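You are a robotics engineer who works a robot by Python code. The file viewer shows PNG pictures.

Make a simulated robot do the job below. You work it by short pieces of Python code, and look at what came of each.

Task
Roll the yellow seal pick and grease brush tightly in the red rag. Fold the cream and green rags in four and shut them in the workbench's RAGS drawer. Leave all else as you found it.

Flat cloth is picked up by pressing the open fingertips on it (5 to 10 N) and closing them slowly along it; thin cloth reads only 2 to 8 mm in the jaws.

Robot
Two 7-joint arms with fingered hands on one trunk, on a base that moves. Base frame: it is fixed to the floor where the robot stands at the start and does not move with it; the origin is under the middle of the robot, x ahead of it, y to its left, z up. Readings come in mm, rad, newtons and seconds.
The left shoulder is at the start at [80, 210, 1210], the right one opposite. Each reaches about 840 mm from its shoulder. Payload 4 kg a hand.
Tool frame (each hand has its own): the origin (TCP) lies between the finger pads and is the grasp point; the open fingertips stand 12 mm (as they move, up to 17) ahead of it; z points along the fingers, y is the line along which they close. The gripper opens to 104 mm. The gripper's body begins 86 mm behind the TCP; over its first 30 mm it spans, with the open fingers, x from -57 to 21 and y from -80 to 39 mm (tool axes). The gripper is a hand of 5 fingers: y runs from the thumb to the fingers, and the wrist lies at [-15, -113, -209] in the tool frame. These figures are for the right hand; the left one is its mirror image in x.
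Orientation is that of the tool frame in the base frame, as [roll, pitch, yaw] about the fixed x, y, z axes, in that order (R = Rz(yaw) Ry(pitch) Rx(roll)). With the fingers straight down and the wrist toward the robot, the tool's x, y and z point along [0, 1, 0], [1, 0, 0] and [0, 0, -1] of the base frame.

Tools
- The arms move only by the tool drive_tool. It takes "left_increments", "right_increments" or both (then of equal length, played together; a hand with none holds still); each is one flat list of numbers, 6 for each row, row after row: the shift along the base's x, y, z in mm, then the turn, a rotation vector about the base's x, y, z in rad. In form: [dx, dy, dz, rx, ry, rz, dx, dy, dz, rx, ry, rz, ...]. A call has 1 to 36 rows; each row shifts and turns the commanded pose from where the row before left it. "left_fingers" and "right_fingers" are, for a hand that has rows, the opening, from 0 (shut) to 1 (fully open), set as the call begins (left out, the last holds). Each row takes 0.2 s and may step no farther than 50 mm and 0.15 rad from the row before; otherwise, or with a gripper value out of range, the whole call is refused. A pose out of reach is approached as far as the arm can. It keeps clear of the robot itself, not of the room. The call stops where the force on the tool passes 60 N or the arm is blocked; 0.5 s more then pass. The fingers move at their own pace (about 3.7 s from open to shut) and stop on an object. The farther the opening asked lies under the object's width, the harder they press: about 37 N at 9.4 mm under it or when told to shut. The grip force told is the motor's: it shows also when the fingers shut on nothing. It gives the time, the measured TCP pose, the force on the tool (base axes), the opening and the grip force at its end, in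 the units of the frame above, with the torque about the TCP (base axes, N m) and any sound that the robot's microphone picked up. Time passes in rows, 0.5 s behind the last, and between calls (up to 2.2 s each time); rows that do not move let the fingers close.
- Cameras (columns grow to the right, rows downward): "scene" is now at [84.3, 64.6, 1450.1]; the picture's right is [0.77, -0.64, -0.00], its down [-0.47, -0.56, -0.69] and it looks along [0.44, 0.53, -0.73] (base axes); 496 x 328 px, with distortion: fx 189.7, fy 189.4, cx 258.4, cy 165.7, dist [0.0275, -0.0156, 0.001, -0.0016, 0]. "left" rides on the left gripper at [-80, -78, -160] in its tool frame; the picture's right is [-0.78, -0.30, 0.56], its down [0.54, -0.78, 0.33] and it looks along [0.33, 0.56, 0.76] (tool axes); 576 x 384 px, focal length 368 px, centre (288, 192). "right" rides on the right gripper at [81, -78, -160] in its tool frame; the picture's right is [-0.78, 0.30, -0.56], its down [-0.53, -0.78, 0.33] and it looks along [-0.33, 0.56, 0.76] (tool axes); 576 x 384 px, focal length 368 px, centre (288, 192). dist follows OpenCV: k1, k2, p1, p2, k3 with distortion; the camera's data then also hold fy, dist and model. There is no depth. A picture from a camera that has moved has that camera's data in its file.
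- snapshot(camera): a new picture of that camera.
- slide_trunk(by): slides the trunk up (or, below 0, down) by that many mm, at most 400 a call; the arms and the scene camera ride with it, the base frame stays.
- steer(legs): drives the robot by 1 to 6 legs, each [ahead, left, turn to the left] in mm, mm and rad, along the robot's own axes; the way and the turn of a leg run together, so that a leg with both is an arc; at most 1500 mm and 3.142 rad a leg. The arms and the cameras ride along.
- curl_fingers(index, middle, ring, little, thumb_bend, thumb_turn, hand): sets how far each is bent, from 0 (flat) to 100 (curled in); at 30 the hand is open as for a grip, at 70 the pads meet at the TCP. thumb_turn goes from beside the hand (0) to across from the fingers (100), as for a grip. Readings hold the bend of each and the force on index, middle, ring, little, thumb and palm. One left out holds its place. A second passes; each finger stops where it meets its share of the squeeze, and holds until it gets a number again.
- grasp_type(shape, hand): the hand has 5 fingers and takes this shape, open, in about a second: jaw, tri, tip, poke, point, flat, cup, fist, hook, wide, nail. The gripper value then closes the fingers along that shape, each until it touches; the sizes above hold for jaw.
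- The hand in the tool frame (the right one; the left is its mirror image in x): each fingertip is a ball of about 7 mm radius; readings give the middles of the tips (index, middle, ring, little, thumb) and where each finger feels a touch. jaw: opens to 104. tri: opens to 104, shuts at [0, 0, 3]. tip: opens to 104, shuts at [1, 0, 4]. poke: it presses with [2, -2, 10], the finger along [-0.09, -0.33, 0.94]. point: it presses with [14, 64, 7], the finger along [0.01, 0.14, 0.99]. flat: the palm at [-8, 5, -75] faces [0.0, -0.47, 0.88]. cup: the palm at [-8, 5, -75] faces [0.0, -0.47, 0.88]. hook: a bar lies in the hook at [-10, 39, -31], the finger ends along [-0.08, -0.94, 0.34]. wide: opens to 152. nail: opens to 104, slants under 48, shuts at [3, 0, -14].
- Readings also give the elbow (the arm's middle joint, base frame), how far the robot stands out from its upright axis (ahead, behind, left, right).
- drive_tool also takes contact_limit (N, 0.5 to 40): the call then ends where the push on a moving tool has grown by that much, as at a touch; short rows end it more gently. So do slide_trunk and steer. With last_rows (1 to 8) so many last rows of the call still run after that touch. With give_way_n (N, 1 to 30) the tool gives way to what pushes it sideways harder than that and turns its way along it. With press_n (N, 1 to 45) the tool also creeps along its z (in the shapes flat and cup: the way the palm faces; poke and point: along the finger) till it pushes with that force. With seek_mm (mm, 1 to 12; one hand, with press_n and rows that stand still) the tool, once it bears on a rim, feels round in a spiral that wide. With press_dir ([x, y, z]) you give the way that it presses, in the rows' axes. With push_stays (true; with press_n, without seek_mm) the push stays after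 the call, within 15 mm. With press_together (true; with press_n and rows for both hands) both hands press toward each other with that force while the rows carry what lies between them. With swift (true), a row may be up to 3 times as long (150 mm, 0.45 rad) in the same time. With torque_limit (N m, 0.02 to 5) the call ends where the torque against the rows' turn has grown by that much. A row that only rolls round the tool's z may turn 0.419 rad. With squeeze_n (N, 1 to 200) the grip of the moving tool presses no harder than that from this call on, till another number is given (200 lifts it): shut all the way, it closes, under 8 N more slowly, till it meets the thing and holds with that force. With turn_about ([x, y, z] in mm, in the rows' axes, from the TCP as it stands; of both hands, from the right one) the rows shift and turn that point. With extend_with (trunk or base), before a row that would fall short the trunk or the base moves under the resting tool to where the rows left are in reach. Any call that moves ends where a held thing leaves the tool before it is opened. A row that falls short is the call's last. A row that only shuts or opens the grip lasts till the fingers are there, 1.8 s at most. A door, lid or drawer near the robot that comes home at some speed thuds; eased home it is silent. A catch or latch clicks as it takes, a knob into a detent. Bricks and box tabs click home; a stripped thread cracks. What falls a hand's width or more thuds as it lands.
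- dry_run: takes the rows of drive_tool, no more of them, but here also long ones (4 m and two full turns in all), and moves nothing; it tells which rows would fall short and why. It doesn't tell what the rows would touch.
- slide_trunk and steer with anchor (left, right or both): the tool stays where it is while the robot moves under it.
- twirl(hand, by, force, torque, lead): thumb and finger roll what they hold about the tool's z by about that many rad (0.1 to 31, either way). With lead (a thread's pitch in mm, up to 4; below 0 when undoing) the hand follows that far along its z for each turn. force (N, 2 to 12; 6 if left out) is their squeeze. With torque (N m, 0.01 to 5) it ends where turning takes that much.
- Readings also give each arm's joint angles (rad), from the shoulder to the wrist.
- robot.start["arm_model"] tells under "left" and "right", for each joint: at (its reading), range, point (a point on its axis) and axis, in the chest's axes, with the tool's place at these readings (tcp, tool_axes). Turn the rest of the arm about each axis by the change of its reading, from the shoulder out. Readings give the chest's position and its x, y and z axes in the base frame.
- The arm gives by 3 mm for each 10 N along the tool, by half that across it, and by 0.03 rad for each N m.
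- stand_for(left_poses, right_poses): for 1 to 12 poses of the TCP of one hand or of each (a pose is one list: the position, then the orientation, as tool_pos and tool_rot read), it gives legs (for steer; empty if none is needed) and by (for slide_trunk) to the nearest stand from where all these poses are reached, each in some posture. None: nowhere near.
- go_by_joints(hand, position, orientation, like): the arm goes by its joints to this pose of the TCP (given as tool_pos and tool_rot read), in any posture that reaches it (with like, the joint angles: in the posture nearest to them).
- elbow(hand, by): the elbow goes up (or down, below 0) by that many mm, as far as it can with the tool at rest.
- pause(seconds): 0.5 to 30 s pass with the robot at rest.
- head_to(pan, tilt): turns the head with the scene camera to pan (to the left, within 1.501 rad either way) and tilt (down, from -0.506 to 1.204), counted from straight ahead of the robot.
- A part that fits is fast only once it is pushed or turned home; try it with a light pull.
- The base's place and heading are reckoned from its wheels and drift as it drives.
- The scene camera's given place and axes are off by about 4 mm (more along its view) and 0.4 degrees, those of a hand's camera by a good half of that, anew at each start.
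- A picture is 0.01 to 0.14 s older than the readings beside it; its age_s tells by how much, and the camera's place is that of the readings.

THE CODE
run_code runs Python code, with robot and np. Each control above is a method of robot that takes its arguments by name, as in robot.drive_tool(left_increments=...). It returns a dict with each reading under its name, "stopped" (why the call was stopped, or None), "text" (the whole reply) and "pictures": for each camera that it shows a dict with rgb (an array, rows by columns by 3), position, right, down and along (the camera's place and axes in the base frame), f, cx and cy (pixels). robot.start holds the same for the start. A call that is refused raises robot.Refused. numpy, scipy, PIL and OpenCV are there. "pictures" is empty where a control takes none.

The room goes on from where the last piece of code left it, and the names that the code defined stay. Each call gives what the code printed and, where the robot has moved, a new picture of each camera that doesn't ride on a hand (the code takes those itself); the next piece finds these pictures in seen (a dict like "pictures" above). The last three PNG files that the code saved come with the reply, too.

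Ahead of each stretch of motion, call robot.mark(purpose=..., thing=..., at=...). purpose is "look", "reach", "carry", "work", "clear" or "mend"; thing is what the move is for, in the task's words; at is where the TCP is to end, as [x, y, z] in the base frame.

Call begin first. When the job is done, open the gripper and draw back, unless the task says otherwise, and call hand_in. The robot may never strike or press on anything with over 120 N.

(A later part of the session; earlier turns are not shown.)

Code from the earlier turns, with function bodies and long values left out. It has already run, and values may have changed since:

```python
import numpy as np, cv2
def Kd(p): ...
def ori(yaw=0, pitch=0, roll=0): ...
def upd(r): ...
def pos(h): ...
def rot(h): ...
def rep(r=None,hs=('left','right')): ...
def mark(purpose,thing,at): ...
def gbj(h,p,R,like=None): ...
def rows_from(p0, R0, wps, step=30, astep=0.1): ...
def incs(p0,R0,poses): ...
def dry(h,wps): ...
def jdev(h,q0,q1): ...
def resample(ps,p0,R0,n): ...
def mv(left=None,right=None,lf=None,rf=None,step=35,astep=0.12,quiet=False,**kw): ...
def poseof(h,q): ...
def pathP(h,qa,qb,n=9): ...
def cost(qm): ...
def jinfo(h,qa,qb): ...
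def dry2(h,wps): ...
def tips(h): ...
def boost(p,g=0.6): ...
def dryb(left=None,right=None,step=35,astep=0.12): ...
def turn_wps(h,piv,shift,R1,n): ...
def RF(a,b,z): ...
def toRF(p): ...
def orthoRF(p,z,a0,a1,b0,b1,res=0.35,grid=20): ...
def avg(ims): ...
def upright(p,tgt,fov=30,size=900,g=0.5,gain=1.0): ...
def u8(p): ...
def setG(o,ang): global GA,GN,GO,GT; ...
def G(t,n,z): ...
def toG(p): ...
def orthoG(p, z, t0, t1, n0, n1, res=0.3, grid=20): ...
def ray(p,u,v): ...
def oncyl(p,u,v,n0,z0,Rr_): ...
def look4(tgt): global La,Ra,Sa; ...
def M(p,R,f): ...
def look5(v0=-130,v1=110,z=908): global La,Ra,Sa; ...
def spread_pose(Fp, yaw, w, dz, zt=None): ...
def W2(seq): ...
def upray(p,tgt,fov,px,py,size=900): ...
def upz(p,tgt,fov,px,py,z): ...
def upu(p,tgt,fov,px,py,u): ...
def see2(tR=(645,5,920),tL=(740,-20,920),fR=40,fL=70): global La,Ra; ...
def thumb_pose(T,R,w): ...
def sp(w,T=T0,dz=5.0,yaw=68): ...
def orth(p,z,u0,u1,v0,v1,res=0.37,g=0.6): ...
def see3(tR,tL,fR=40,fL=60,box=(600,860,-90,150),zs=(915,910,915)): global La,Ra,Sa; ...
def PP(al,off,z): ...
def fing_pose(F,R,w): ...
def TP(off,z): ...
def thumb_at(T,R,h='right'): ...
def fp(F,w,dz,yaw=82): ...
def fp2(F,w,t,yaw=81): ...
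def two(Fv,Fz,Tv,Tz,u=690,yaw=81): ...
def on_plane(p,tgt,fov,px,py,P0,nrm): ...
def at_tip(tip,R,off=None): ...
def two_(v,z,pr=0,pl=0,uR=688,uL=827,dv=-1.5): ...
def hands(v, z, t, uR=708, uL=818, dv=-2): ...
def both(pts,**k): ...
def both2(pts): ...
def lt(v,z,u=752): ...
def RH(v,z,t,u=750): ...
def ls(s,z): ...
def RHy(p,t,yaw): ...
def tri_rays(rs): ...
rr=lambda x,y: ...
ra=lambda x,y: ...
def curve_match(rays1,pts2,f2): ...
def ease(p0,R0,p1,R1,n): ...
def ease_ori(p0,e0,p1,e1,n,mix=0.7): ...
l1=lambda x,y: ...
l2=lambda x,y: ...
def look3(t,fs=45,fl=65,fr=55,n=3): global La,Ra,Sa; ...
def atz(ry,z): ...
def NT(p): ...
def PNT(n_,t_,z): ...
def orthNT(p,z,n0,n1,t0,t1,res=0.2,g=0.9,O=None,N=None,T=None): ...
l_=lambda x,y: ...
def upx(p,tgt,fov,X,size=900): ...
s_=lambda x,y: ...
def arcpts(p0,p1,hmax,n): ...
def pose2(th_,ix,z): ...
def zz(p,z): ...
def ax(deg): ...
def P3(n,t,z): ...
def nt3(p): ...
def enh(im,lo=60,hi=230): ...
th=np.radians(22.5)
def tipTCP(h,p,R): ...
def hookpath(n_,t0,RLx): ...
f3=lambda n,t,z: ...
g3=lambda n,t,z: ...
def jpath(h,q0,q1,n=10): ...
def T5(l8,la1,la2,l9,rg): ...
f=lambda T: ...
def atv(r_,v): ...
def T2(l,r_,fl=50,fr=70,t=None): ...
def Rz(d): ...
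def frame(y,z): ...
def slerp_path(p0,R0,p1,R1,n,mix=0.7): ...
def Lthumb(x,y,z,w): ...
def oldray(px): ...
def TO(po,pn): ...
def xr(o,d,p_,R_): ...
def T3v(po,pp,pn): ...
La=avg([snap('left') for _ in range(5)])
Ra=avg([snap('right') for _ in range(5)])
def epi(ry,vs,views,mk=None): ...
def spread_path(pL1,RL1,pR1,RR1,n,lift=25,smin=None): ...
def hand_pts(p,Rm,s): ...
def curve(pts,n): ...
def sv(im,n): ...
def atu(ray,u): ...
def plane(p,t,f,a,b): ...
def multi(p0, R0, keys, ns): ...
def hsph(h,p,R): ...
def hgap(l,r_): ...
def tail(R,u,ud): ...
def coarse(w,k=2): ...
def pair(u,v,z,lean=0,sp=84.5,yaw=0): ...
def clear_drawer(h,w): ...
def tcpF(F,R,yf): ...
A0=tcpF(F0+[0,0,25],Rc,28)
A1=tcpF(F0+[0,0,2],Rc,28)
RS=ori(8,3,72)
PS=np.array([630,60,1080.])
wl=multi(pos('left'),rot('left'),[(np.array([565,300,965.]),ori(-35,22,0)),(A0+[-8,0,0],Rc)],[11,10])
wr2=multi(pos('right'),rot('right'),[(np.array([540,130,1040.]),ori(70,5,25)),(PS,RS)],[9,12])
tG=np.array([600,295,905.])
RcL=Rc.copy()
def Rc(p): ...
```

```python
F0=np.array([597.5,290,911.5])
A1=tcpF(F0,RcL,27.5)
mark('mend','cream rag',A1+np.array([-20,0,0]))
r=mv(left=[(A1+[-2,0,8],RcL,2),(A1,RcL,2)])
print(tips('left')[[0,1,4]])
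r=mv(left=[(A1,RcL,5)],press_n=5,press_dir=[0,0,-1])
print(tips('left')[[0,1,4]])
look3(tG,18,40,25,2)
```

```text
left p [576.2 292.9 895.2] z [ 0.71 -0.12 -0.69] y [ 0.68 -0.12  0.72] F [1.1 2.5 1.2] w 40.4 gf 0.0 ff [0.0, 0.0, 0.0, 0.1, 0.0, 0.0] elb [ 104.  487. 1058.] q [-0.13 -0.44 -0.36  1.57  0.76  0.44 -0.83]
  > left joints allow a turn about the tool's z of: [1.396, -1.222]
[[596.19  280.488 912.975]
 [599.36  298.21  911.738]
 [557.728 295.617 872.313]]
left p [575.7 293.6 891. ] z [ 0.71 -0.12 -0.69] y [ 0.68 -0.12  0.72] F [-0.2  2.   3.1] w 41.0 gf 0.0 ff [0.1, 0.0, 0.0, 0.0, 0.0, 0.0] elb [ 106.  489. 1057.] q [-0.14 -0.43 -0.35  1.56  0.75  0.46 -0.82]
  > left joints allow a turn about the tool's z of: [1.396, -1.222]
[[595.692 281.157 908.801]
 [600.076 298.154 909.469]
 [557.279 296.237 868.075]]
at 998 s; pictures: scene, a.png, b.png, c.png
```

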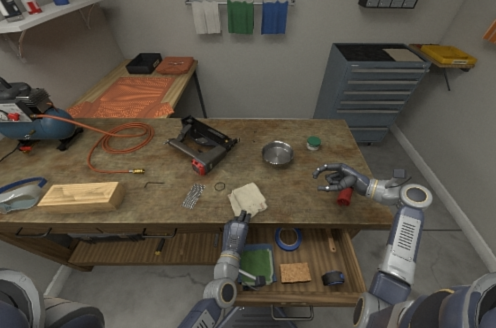

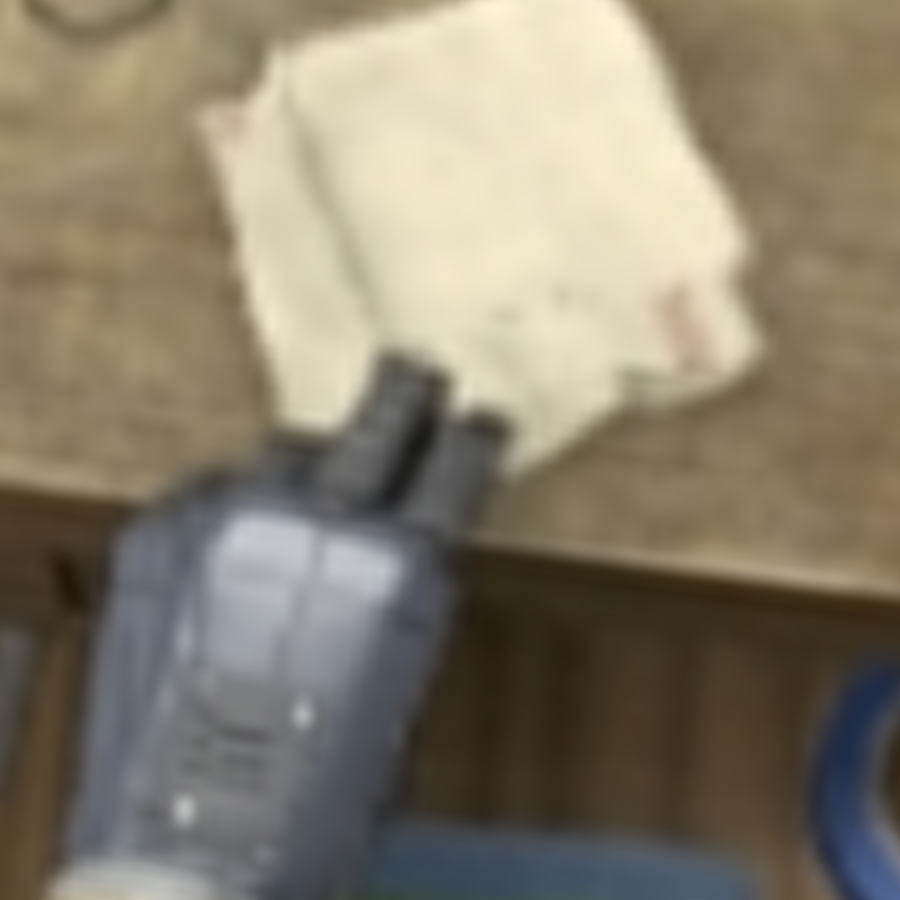

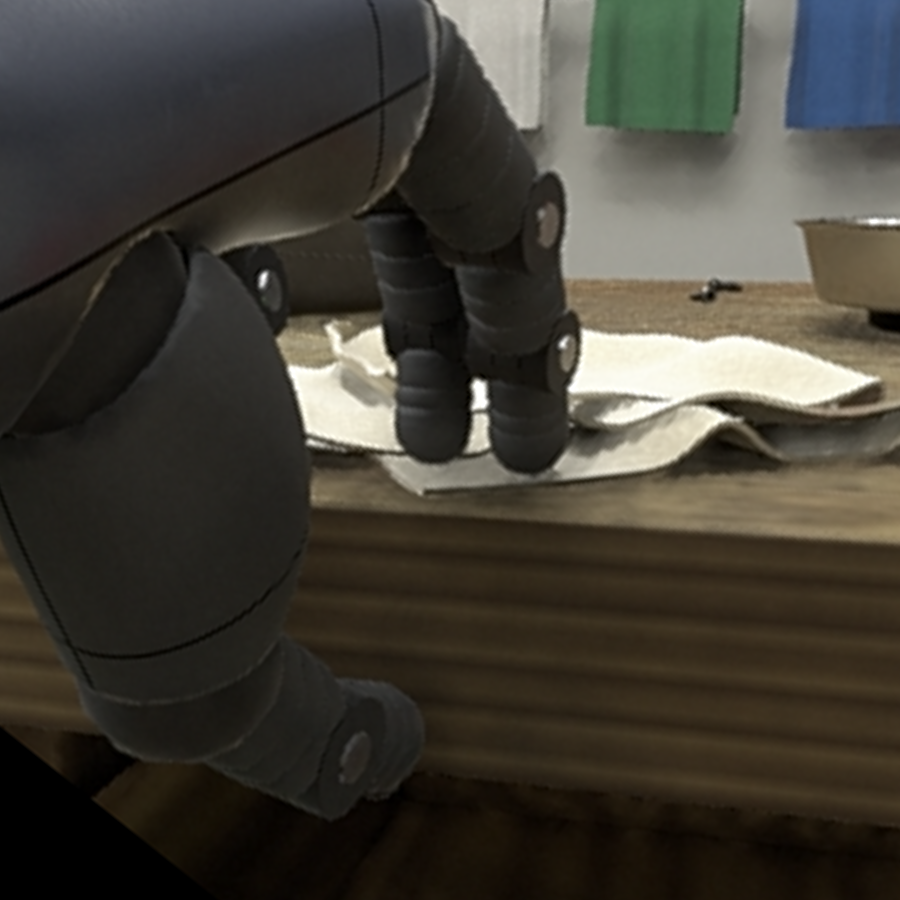

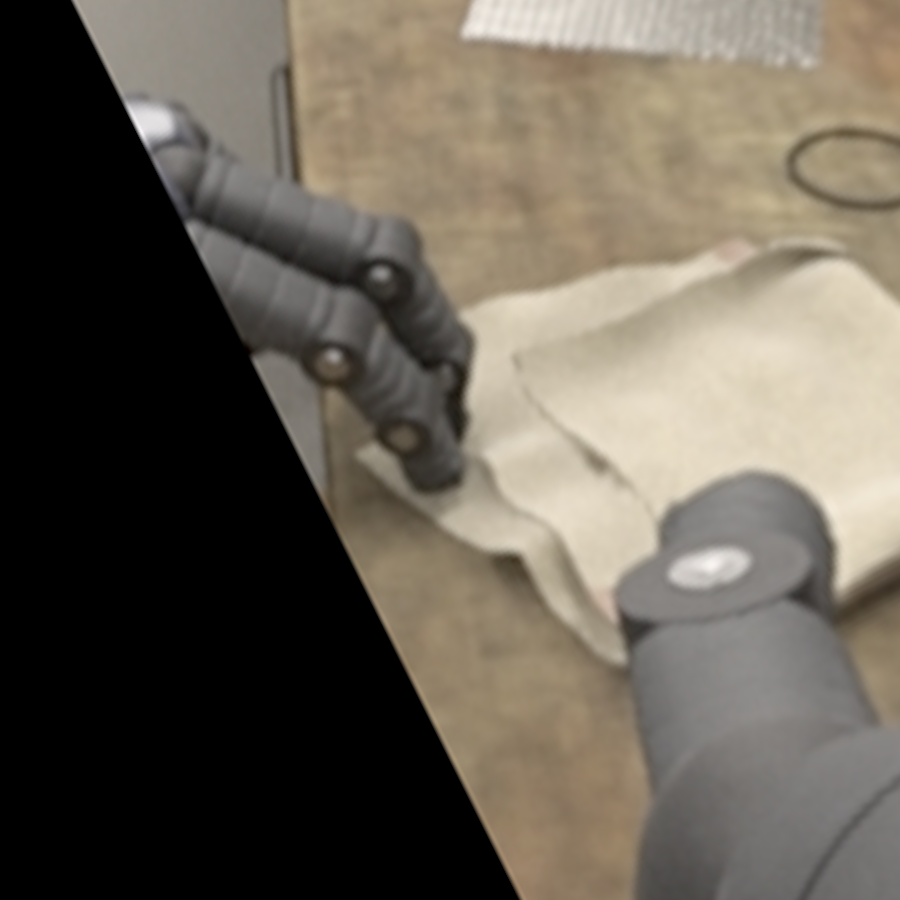

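```python
dU=np.array([np.cos(th),np.sin(th),0.])
rows=[]
for d in [0,2,3,4,4,4,2.5]: rows+=list(-d*dU)+[0,0,0]
r=robot.drive_tool(left_increments=[float(x) for x in rows],press_n=5,press_dir=[0,0,-1]); upd(r); rep(r,['left'])
print(tips('left')[[0,1,4]])
tG=np.array([580,292,900.])
look3(tG,18,35,20,2)
```

```text
left p [557.4 293.6 890.9] z [ 0.71 -0.12 -0.69] y [ 0.68 -0.12  0.72] F [1.7 3.2 5.3] w 41.4 gf 0.0 ff [0.0, 0.1, 0.0, 0.0, 0.0, 0.0] elb [  94.  493. 1065.] q [-0.16 -0.48 -0.36  1.58  0.74  0.49 -0.8 ]
[[577.584 282.171 907.34 ]
 [579.585 297.353 907.978]
 [539.322 296.633 867.879]]
at 1000 s; pictures: scene, a.png, b.png, c.png
```

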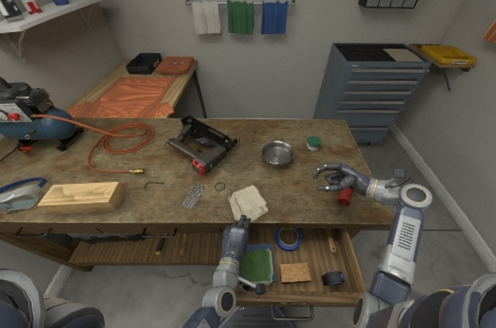

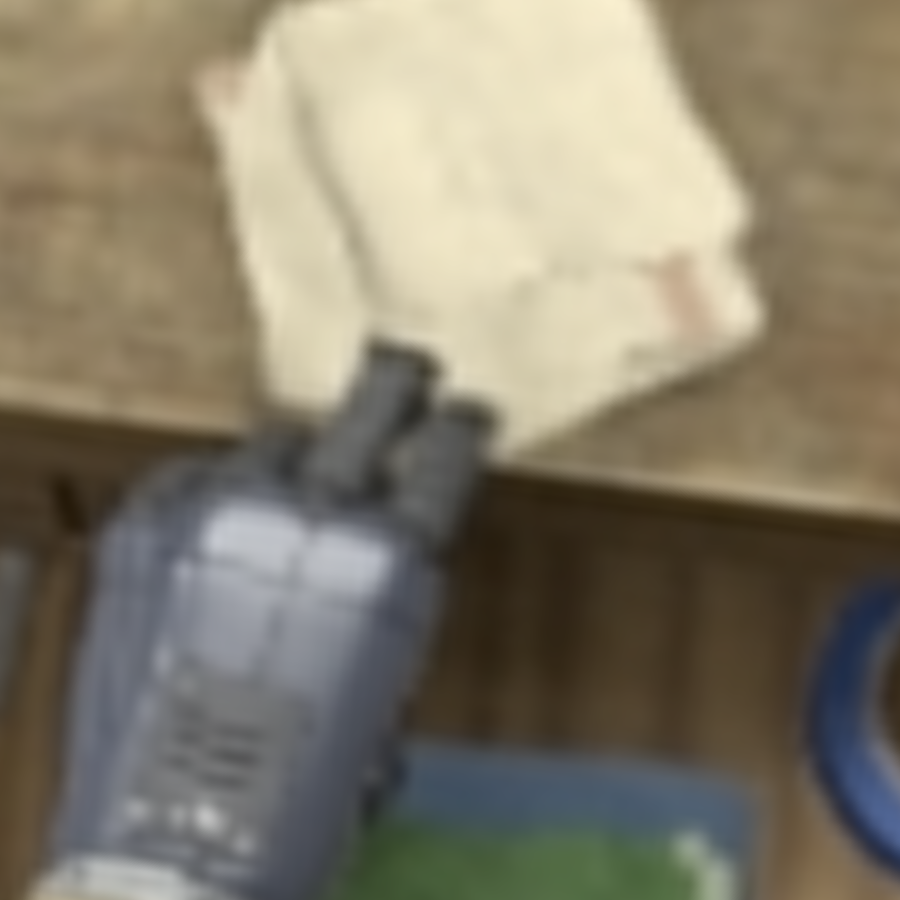

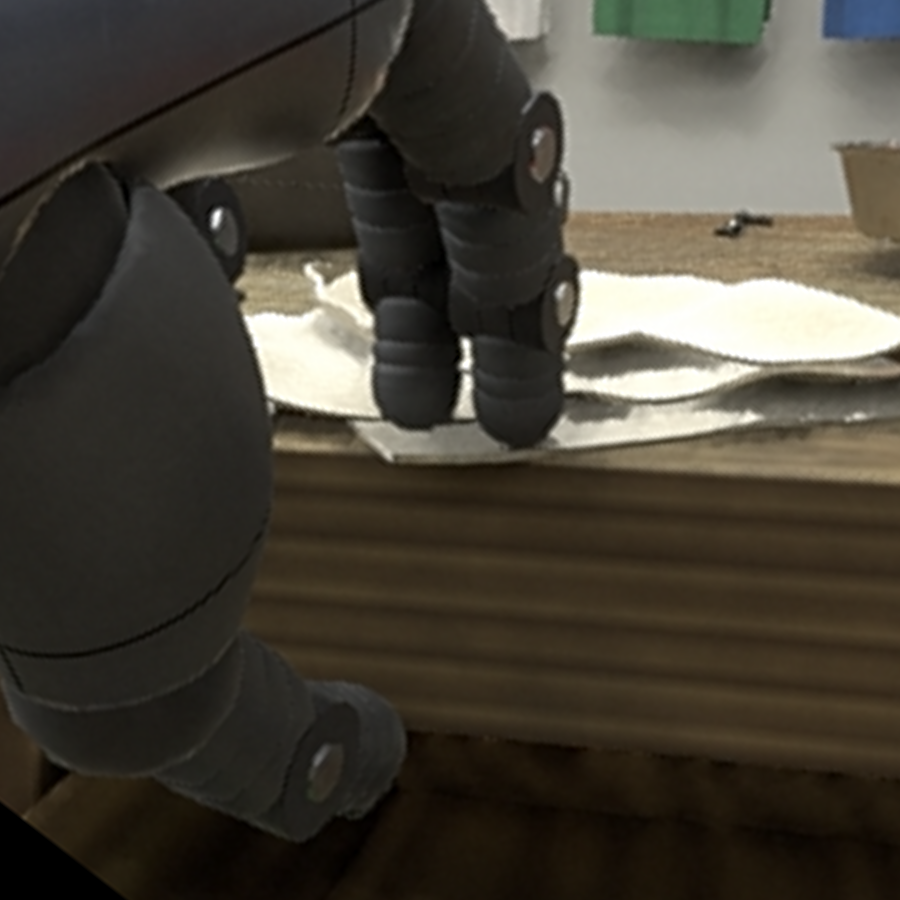

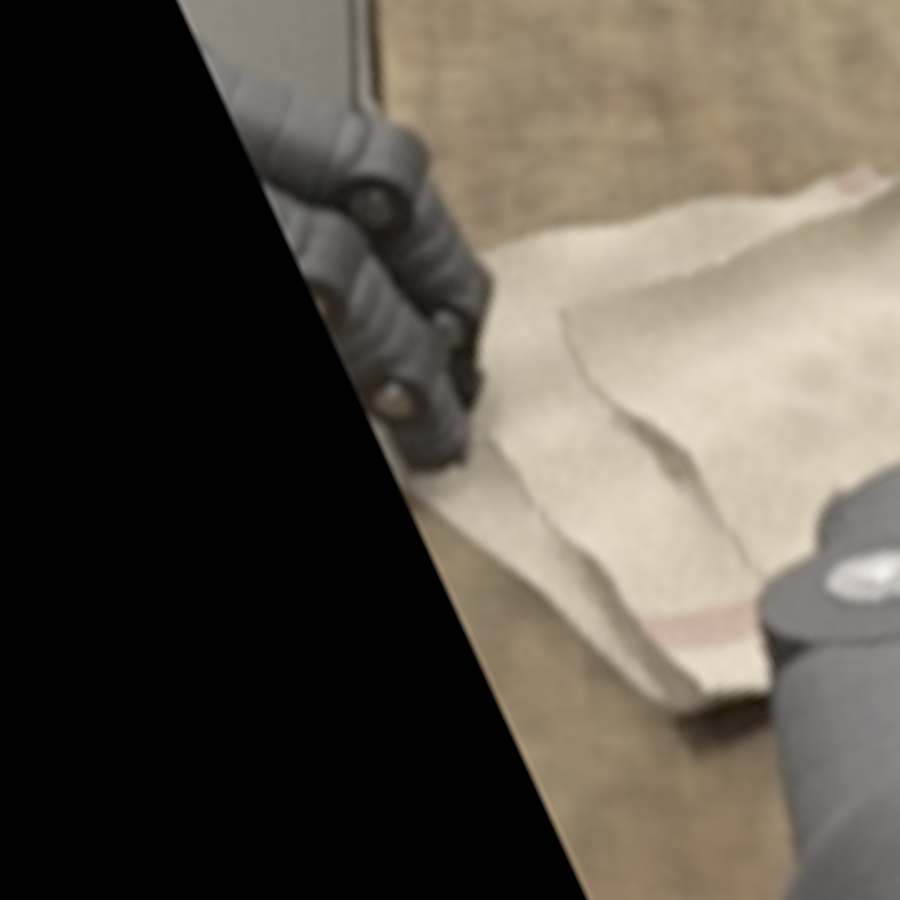

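```python
p1=pos('left')+np.array([-8.5,0,0])
r=mv(left=[(p1,RcL,3)])
print(tips('left')[[0,1,4]])
look3(tG,18,35,20,2)
```

```text
left p [548.8 293.6 890.8] z [ 0.71 -0.12 -0.69] y [ 0.68 -0.12  0.72] F [1.  1.7 6.5] w 41.4 gf 0.1 ff [0.1, 0.1, 0.0, 0.0, 0.1, 0.1] elb [  89.  496. 1068.] q [-0.17 -0.5  -0.35  1.58  0.72  0.51 -0.8 ]
  > left joints allow a turn about the tool's z of: [1.571, -1.222]
[[568.457 280.661 907.223]
 [571.028 297.266 907.885]
 [530.77  296.666 867.779]]
at 1001 s; pictures: scene, a.png, b.png, c.png
```

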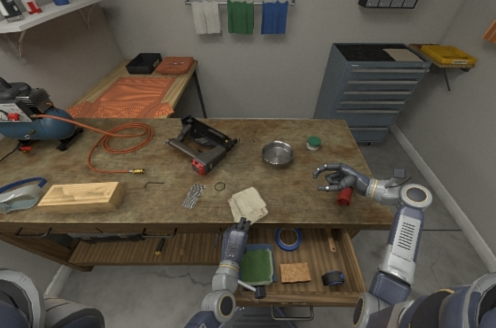

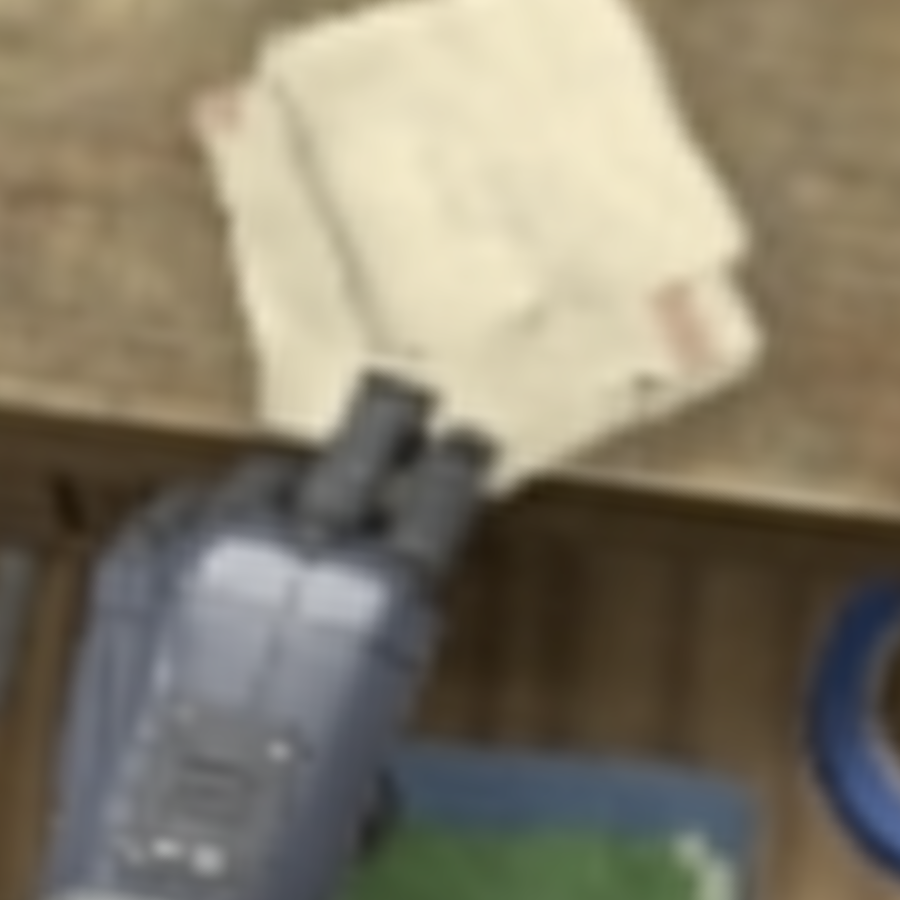

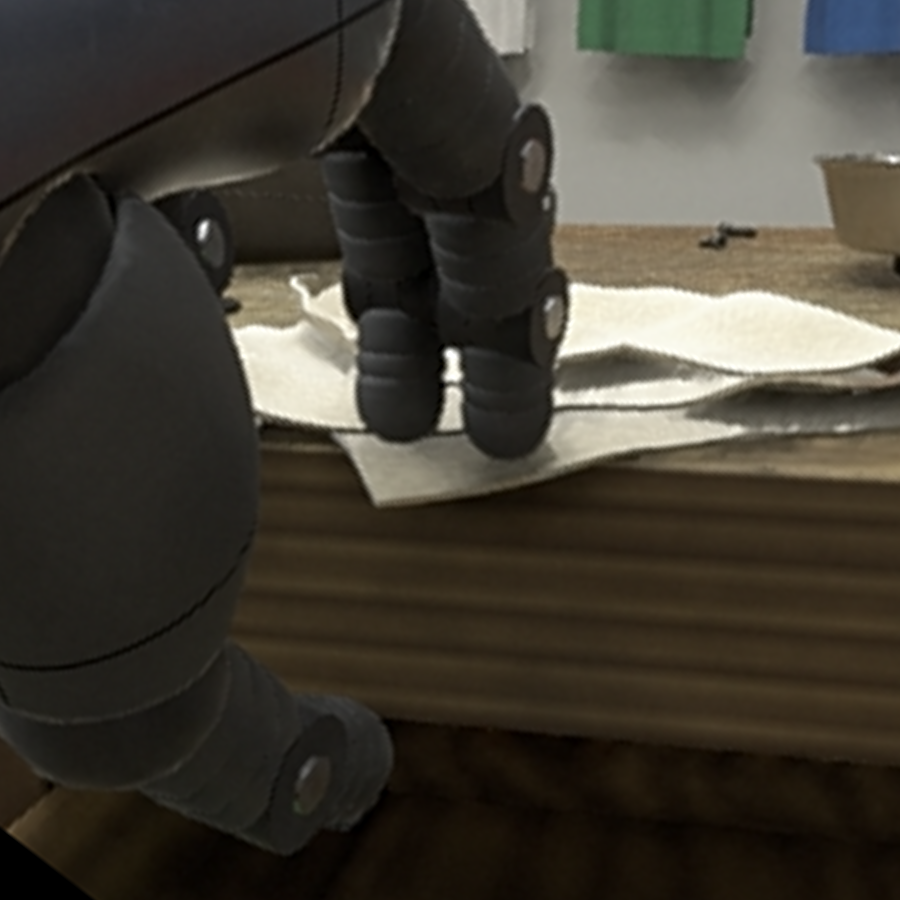

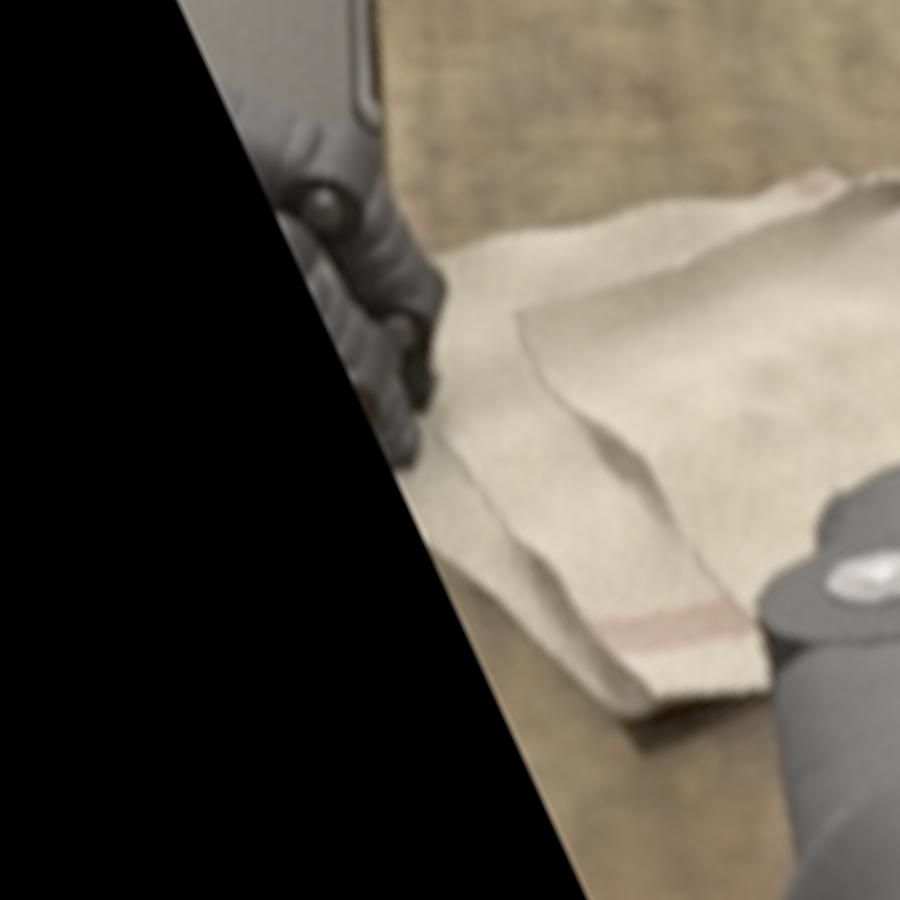

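```python
p2=tcpF([567.8,291,908.8],RcL,2.0)
print(p2)
mark('mend','cream rag',p2)
r=mv(left=[(p2,RcL,7),(p2,RcL,3)],lf=0.0,squeeze_n=15)
print([np.round(rot('left').T@(t-pos('left')),1) for t in tips('left')[[0,1,4]]])
look3(tG,18,35,20,2)
```

```text
[563.529 291.347 910.14 ]
left p [562.2 291.1 908. ] z [ 0.71 -0.12 -0.7 ] y [ 0.69 -0.12  0.72] F [-0.4  2.9  0.1] w 4.6 gf 10.0 ff [0.1, 0.0, 0.0, 0.0, 0.1, 0.1] elb [  88.  484. 1067.] q [-0.09 -0.5  -0.39  1.64  0.76  0.42 -0.87]
  > left joints allow a turn about the tool's z of: [3.316, -1.047]
[array([-9.7,  2. ,  3.9]), array([ 7.9, 29. ,  4.5]), array([ 0.6, -5.2,  4.7])]
at 1003 s; pictures: scene, a.png, b.png, c.png
```

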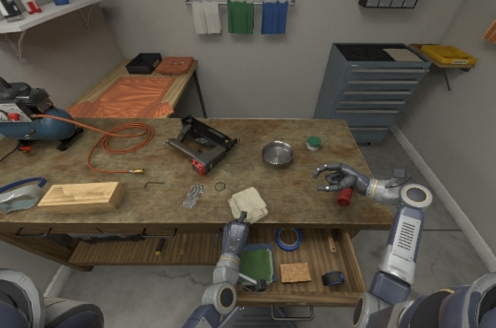

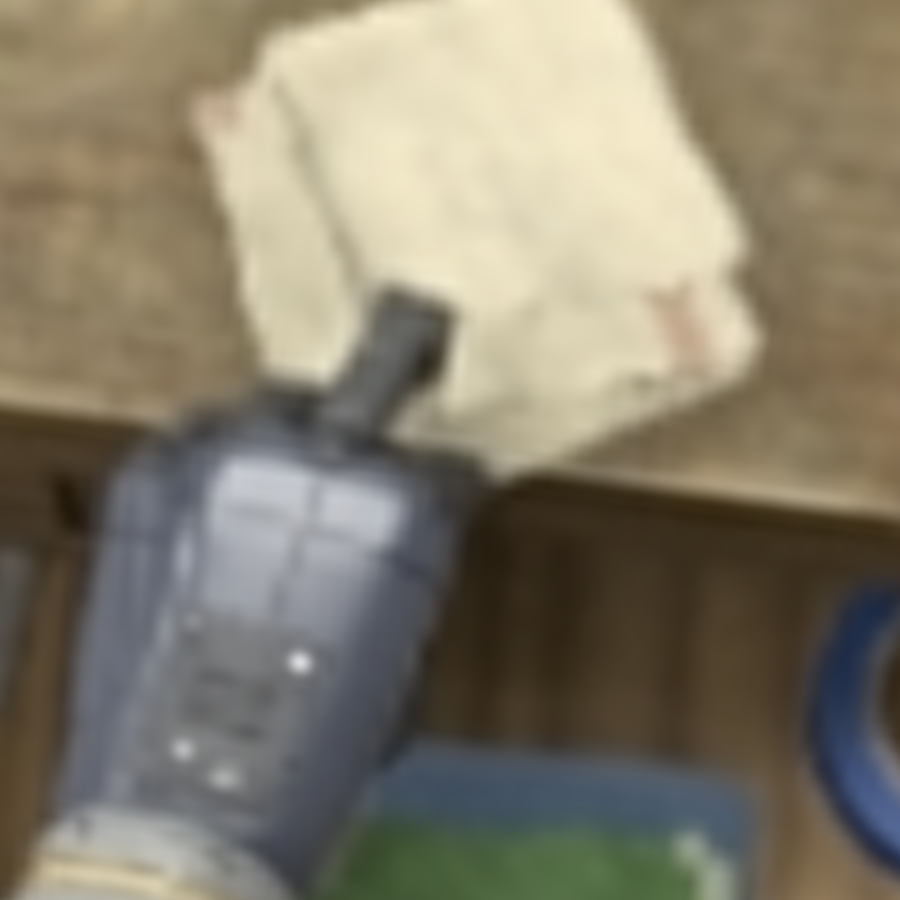

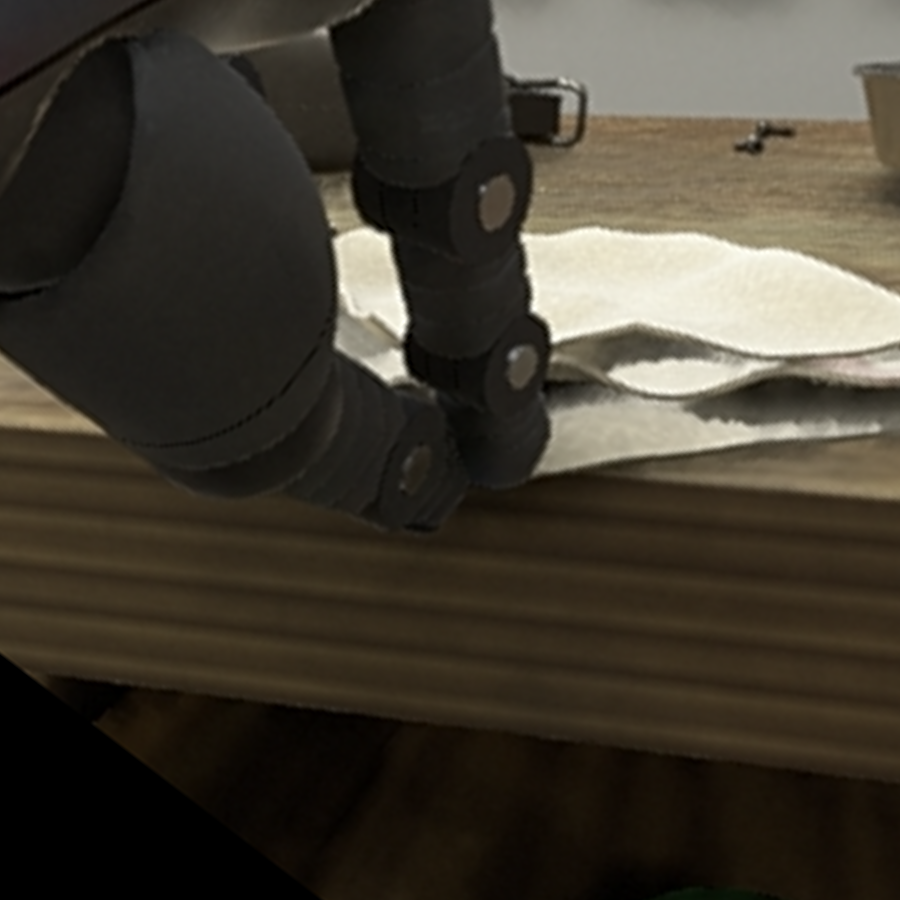

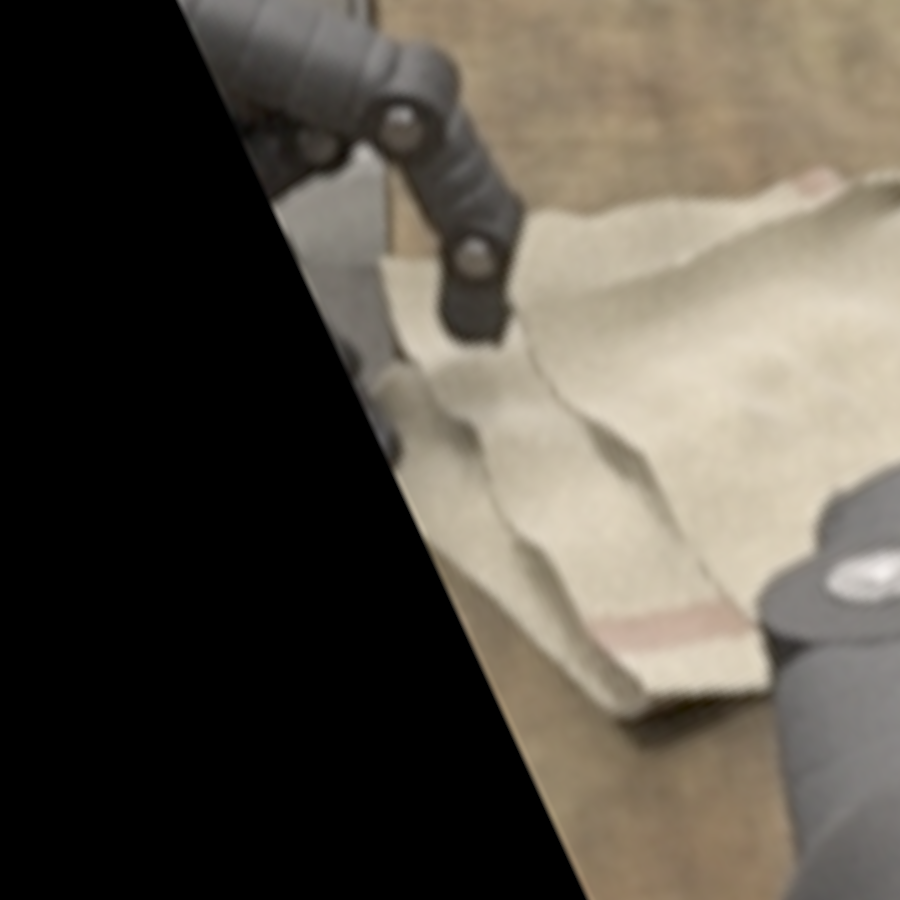

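```python
p3=pos('left')+np.array([-4,0,30.])
r=mv(left=[(p3,RcL,5)])
print([np.round(rot('left').T@(t-pos('left')),1) for t in tips('left')[[0,1,4]]])
tG=np.array([575,292,920.])
look3(tG,18,35,20,2)
```

```text
STOPPED stopped in row 3 (left hand): the held thing left the tool; the commanded pose is now the measured one
left p [560.5 291.5 925. ] z [ 0.71 -0.12 -0.7 ] y [ 0.69 -0.12  0.72] F [0.2 2.1 1.7] w 0.0 gf 0.2 ff [0.0, 0.0, 0.0, 0.0, 0.0, 0.0] elb [  79.  478. 1072.] q [-0.05 -0.53 -0.41  1.71  0.78  0.38 -0.92]
  > left joints allow a turn about the tool's z of: [2.269, -0.873]
  > stopped in row 3 (left hand): the held thing left the tool; the commanded pose is now the measured one
[array([-9.1, -1.2,  3.2]), array([ 8.9, 18.4,  3.6]), array([4. , 1.6, 3. ])]
at 1004 s; pictures: scene, a.png, b.png, c.png
```

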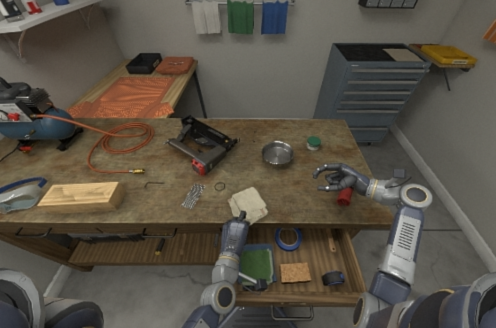

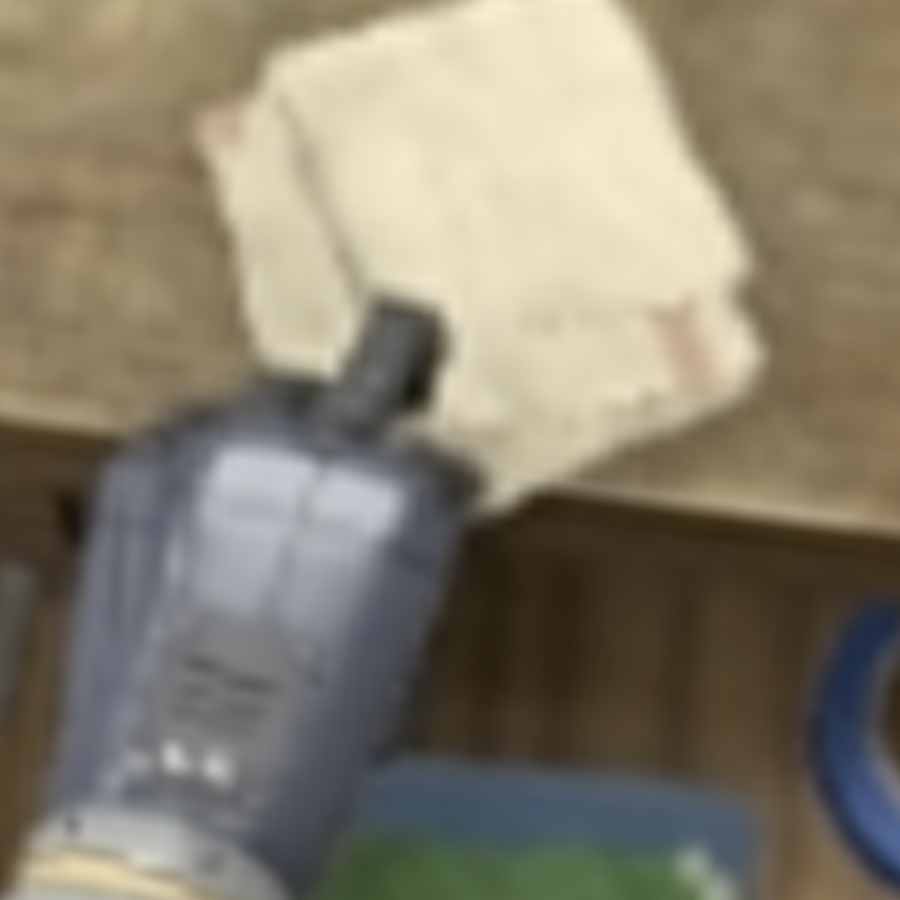

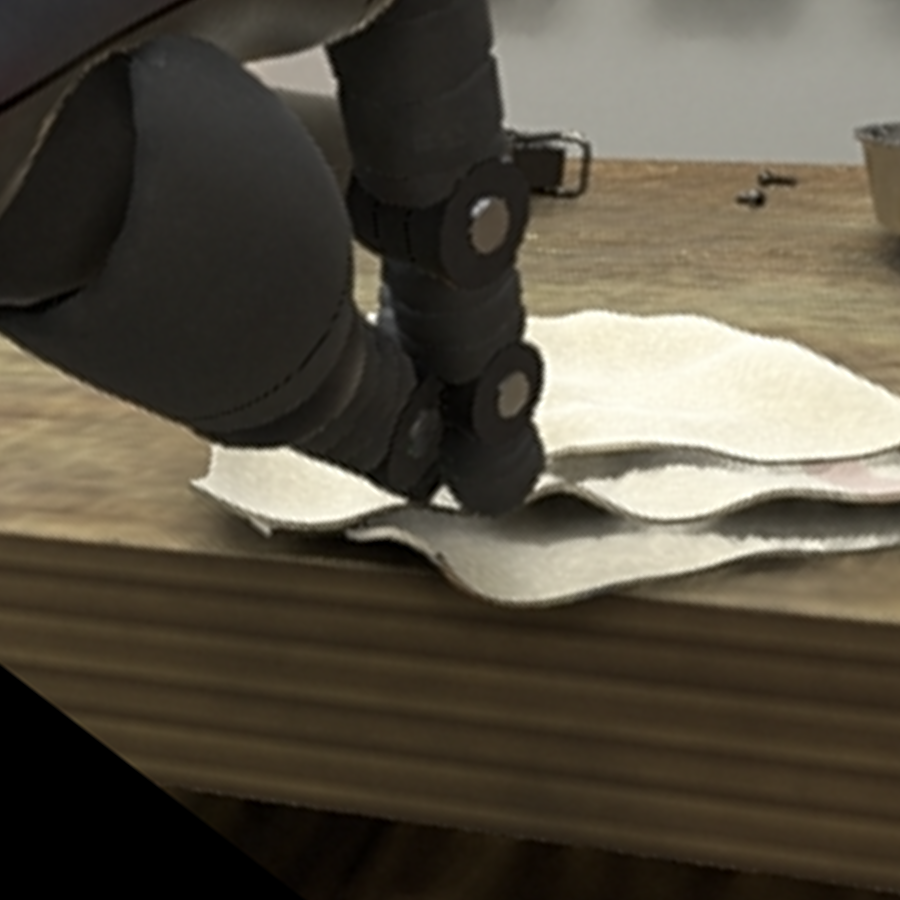

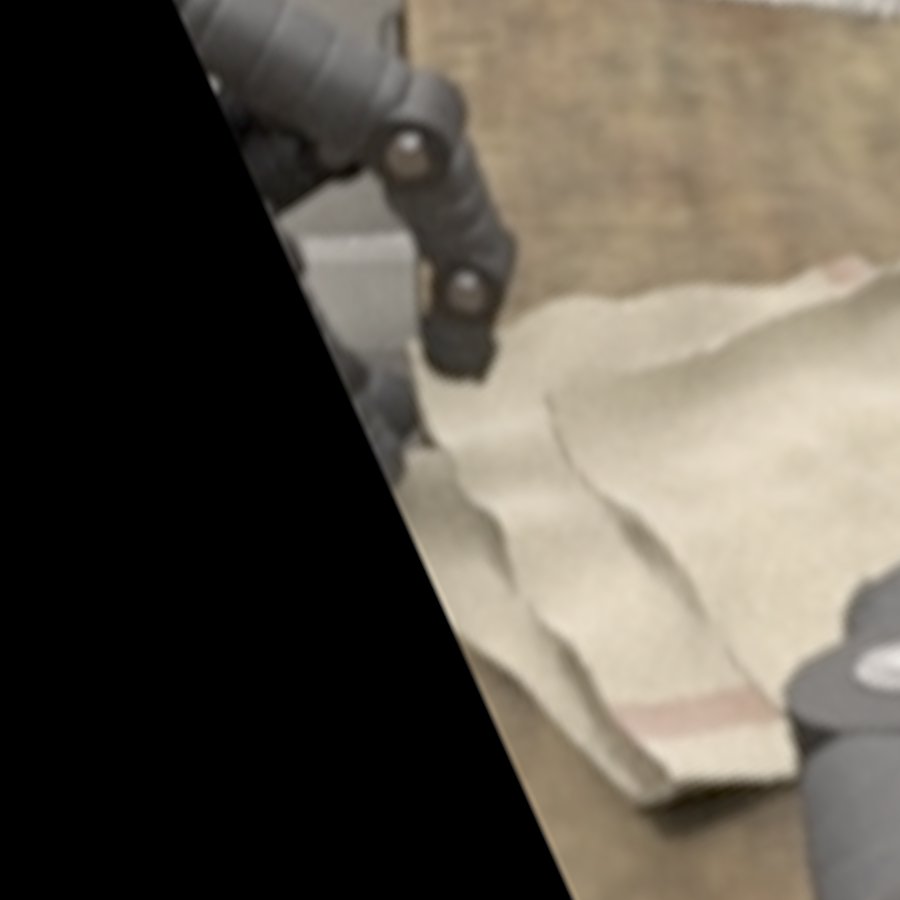

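```python
L0=La; t0=tG.copy()
p4=np.array([530,294,922.])
mark('mend','cream rag',p4)
r=mv(left=[(pos('left')+[-8,0,3],RcL,2),(p4,RcL,5)],lf=0.36)
print(tips('left')[[0,1,4]])
tG=np.array([565,292,908.])
look3(tG,18,30,20,3)
```

```text
left p [529.  293.9 921.9] z [ 0.71 -0.12 -0.7 ] y [ 0.69 -0.12  0.72] F [1.4 1.7 1.6] w 36.0 gf 0.1 ff [0.1, 0.0, 0.1, 0.1, 0.1, 0.0] elb [  61.  493. 1087.] q [-0.13 -0.61 -0.39  1.73  0.73  0.46 -0.87]
  > left joints allow a turn about the tool's z of: [3.491, -1.047]
[[548.067 281.692 936.897]
 [551.598 298.838 937.699]
 [512.298 296.501 900.019]]
at 1006 s; pictures: scene, a.png, b.png, c.png
```

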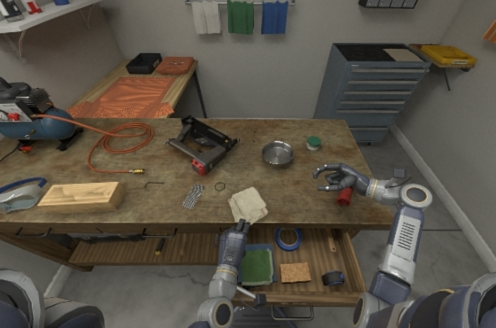

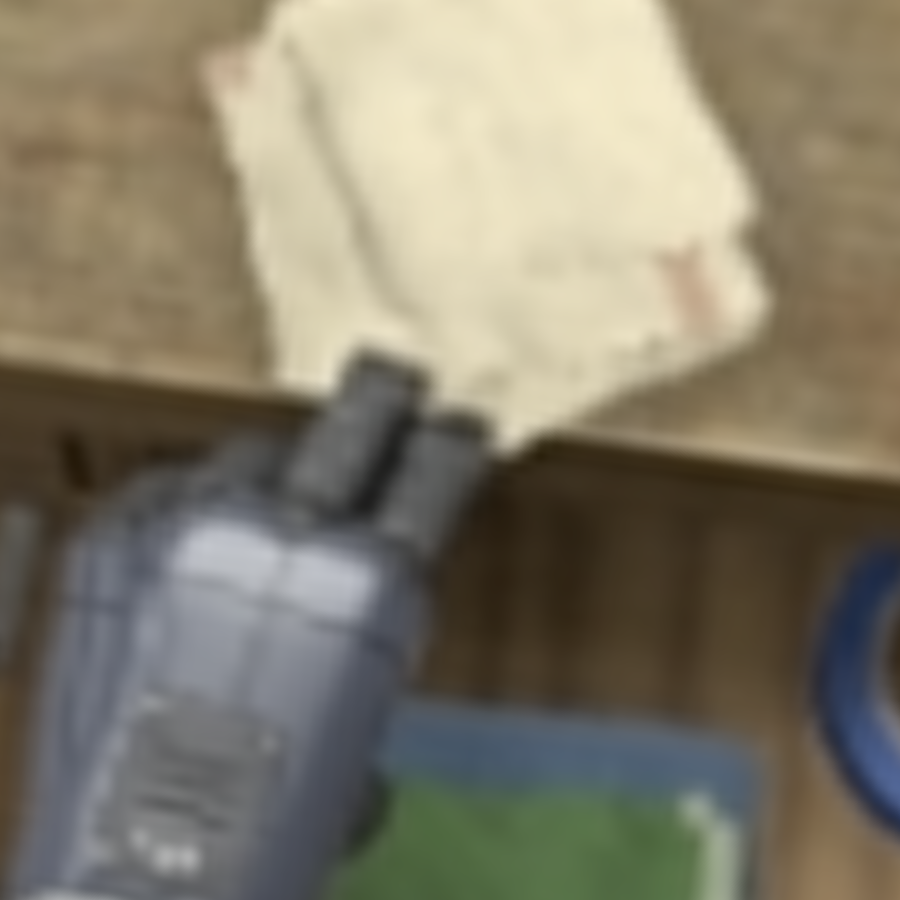

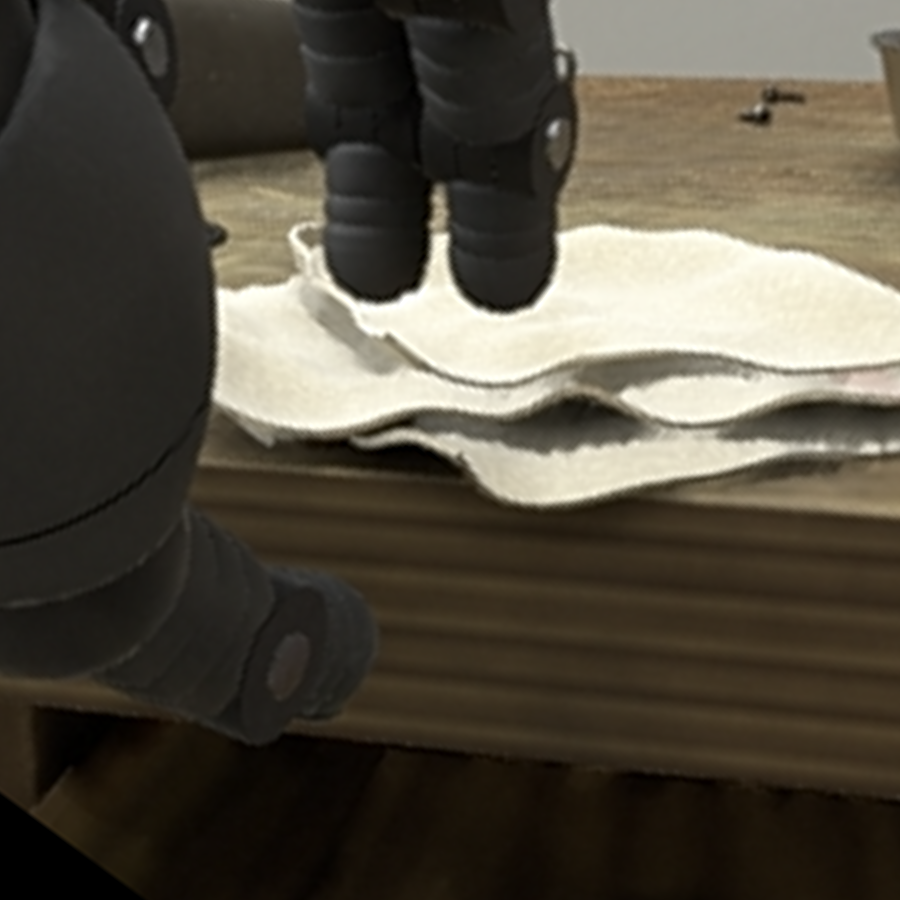

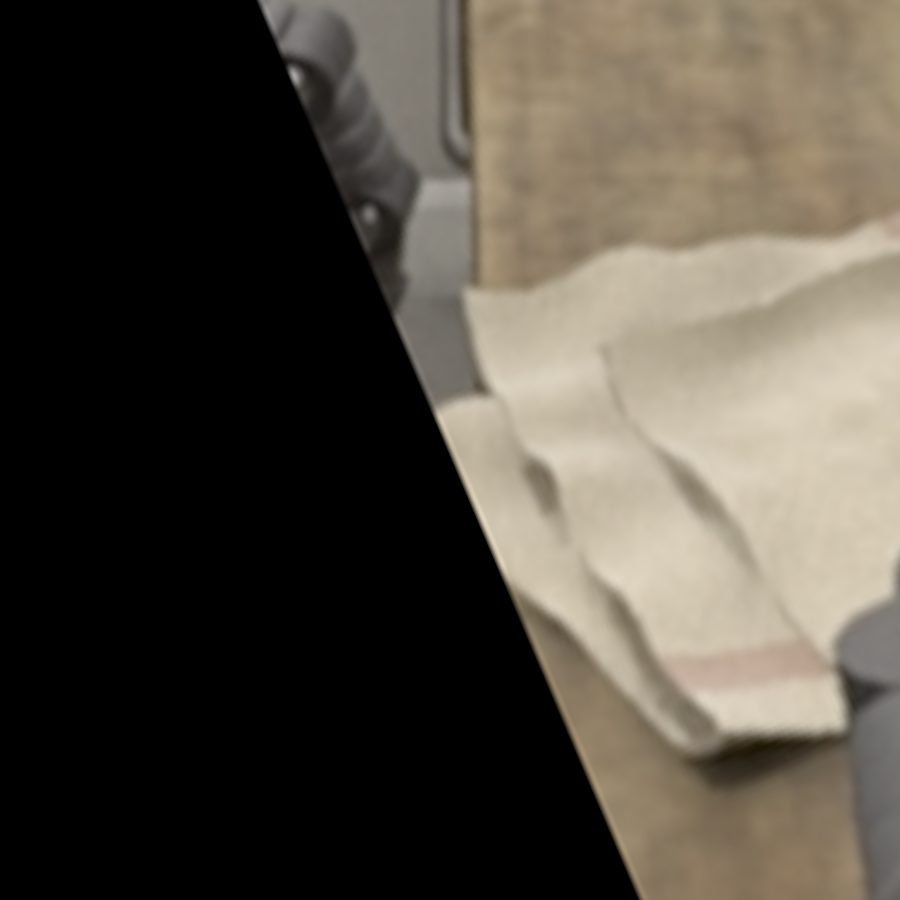

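```python
ra=upray(L0,t0,35,440,555); rb=upray(La,tG,30,463,457)
print(tri_rays([ra,rb])); print([atu(rb,u).round(1) for u in (548,553,558,563)])
print('low edge',[atu(upray(La,tG,30,540,506),u).round(1) for u in (556,562,568)])
print('left edge',[atu(upray(La,tG,30,405,433),u).round(1) for u in (562,568,574)])
print(atz(upray(Ra,tG,20,490,398),910),atz(upray(Ra,tG,20,438,410),910),atz(upray(Ra,tG,20,515,590),902), atz(upray(Ra,tG,20,527,455),912), atz(upray(Ra,tG,20,500,405),912))
```

```text
(array([561.5, 289.6, 908.4]), [0.3, 0.3])
[array([548. , 286.5, 912.6]), array([553. , 287.5, 911. ]), array([558. , 288.6, 909.3]), array([563. , 289.7, 907.7])]
low edge [array([556. , 277.7, 903.9]), array([562. , 278.7, 901.8]), array([568. , 279.7, 899.6])]
left edge [array([562. , 297.6, 910.9]), array([568. , 299.1, 909. ]), array([574. , 300.6, 907.2])]
[572.8 304.9 910. ] [562.9 301.3 910. ] [576.3 259.8 902. ] [579.  285.3 912. ] [574.5 300.2 912. ]
at 1006 s; pictures: none, as the robot has not moved
```

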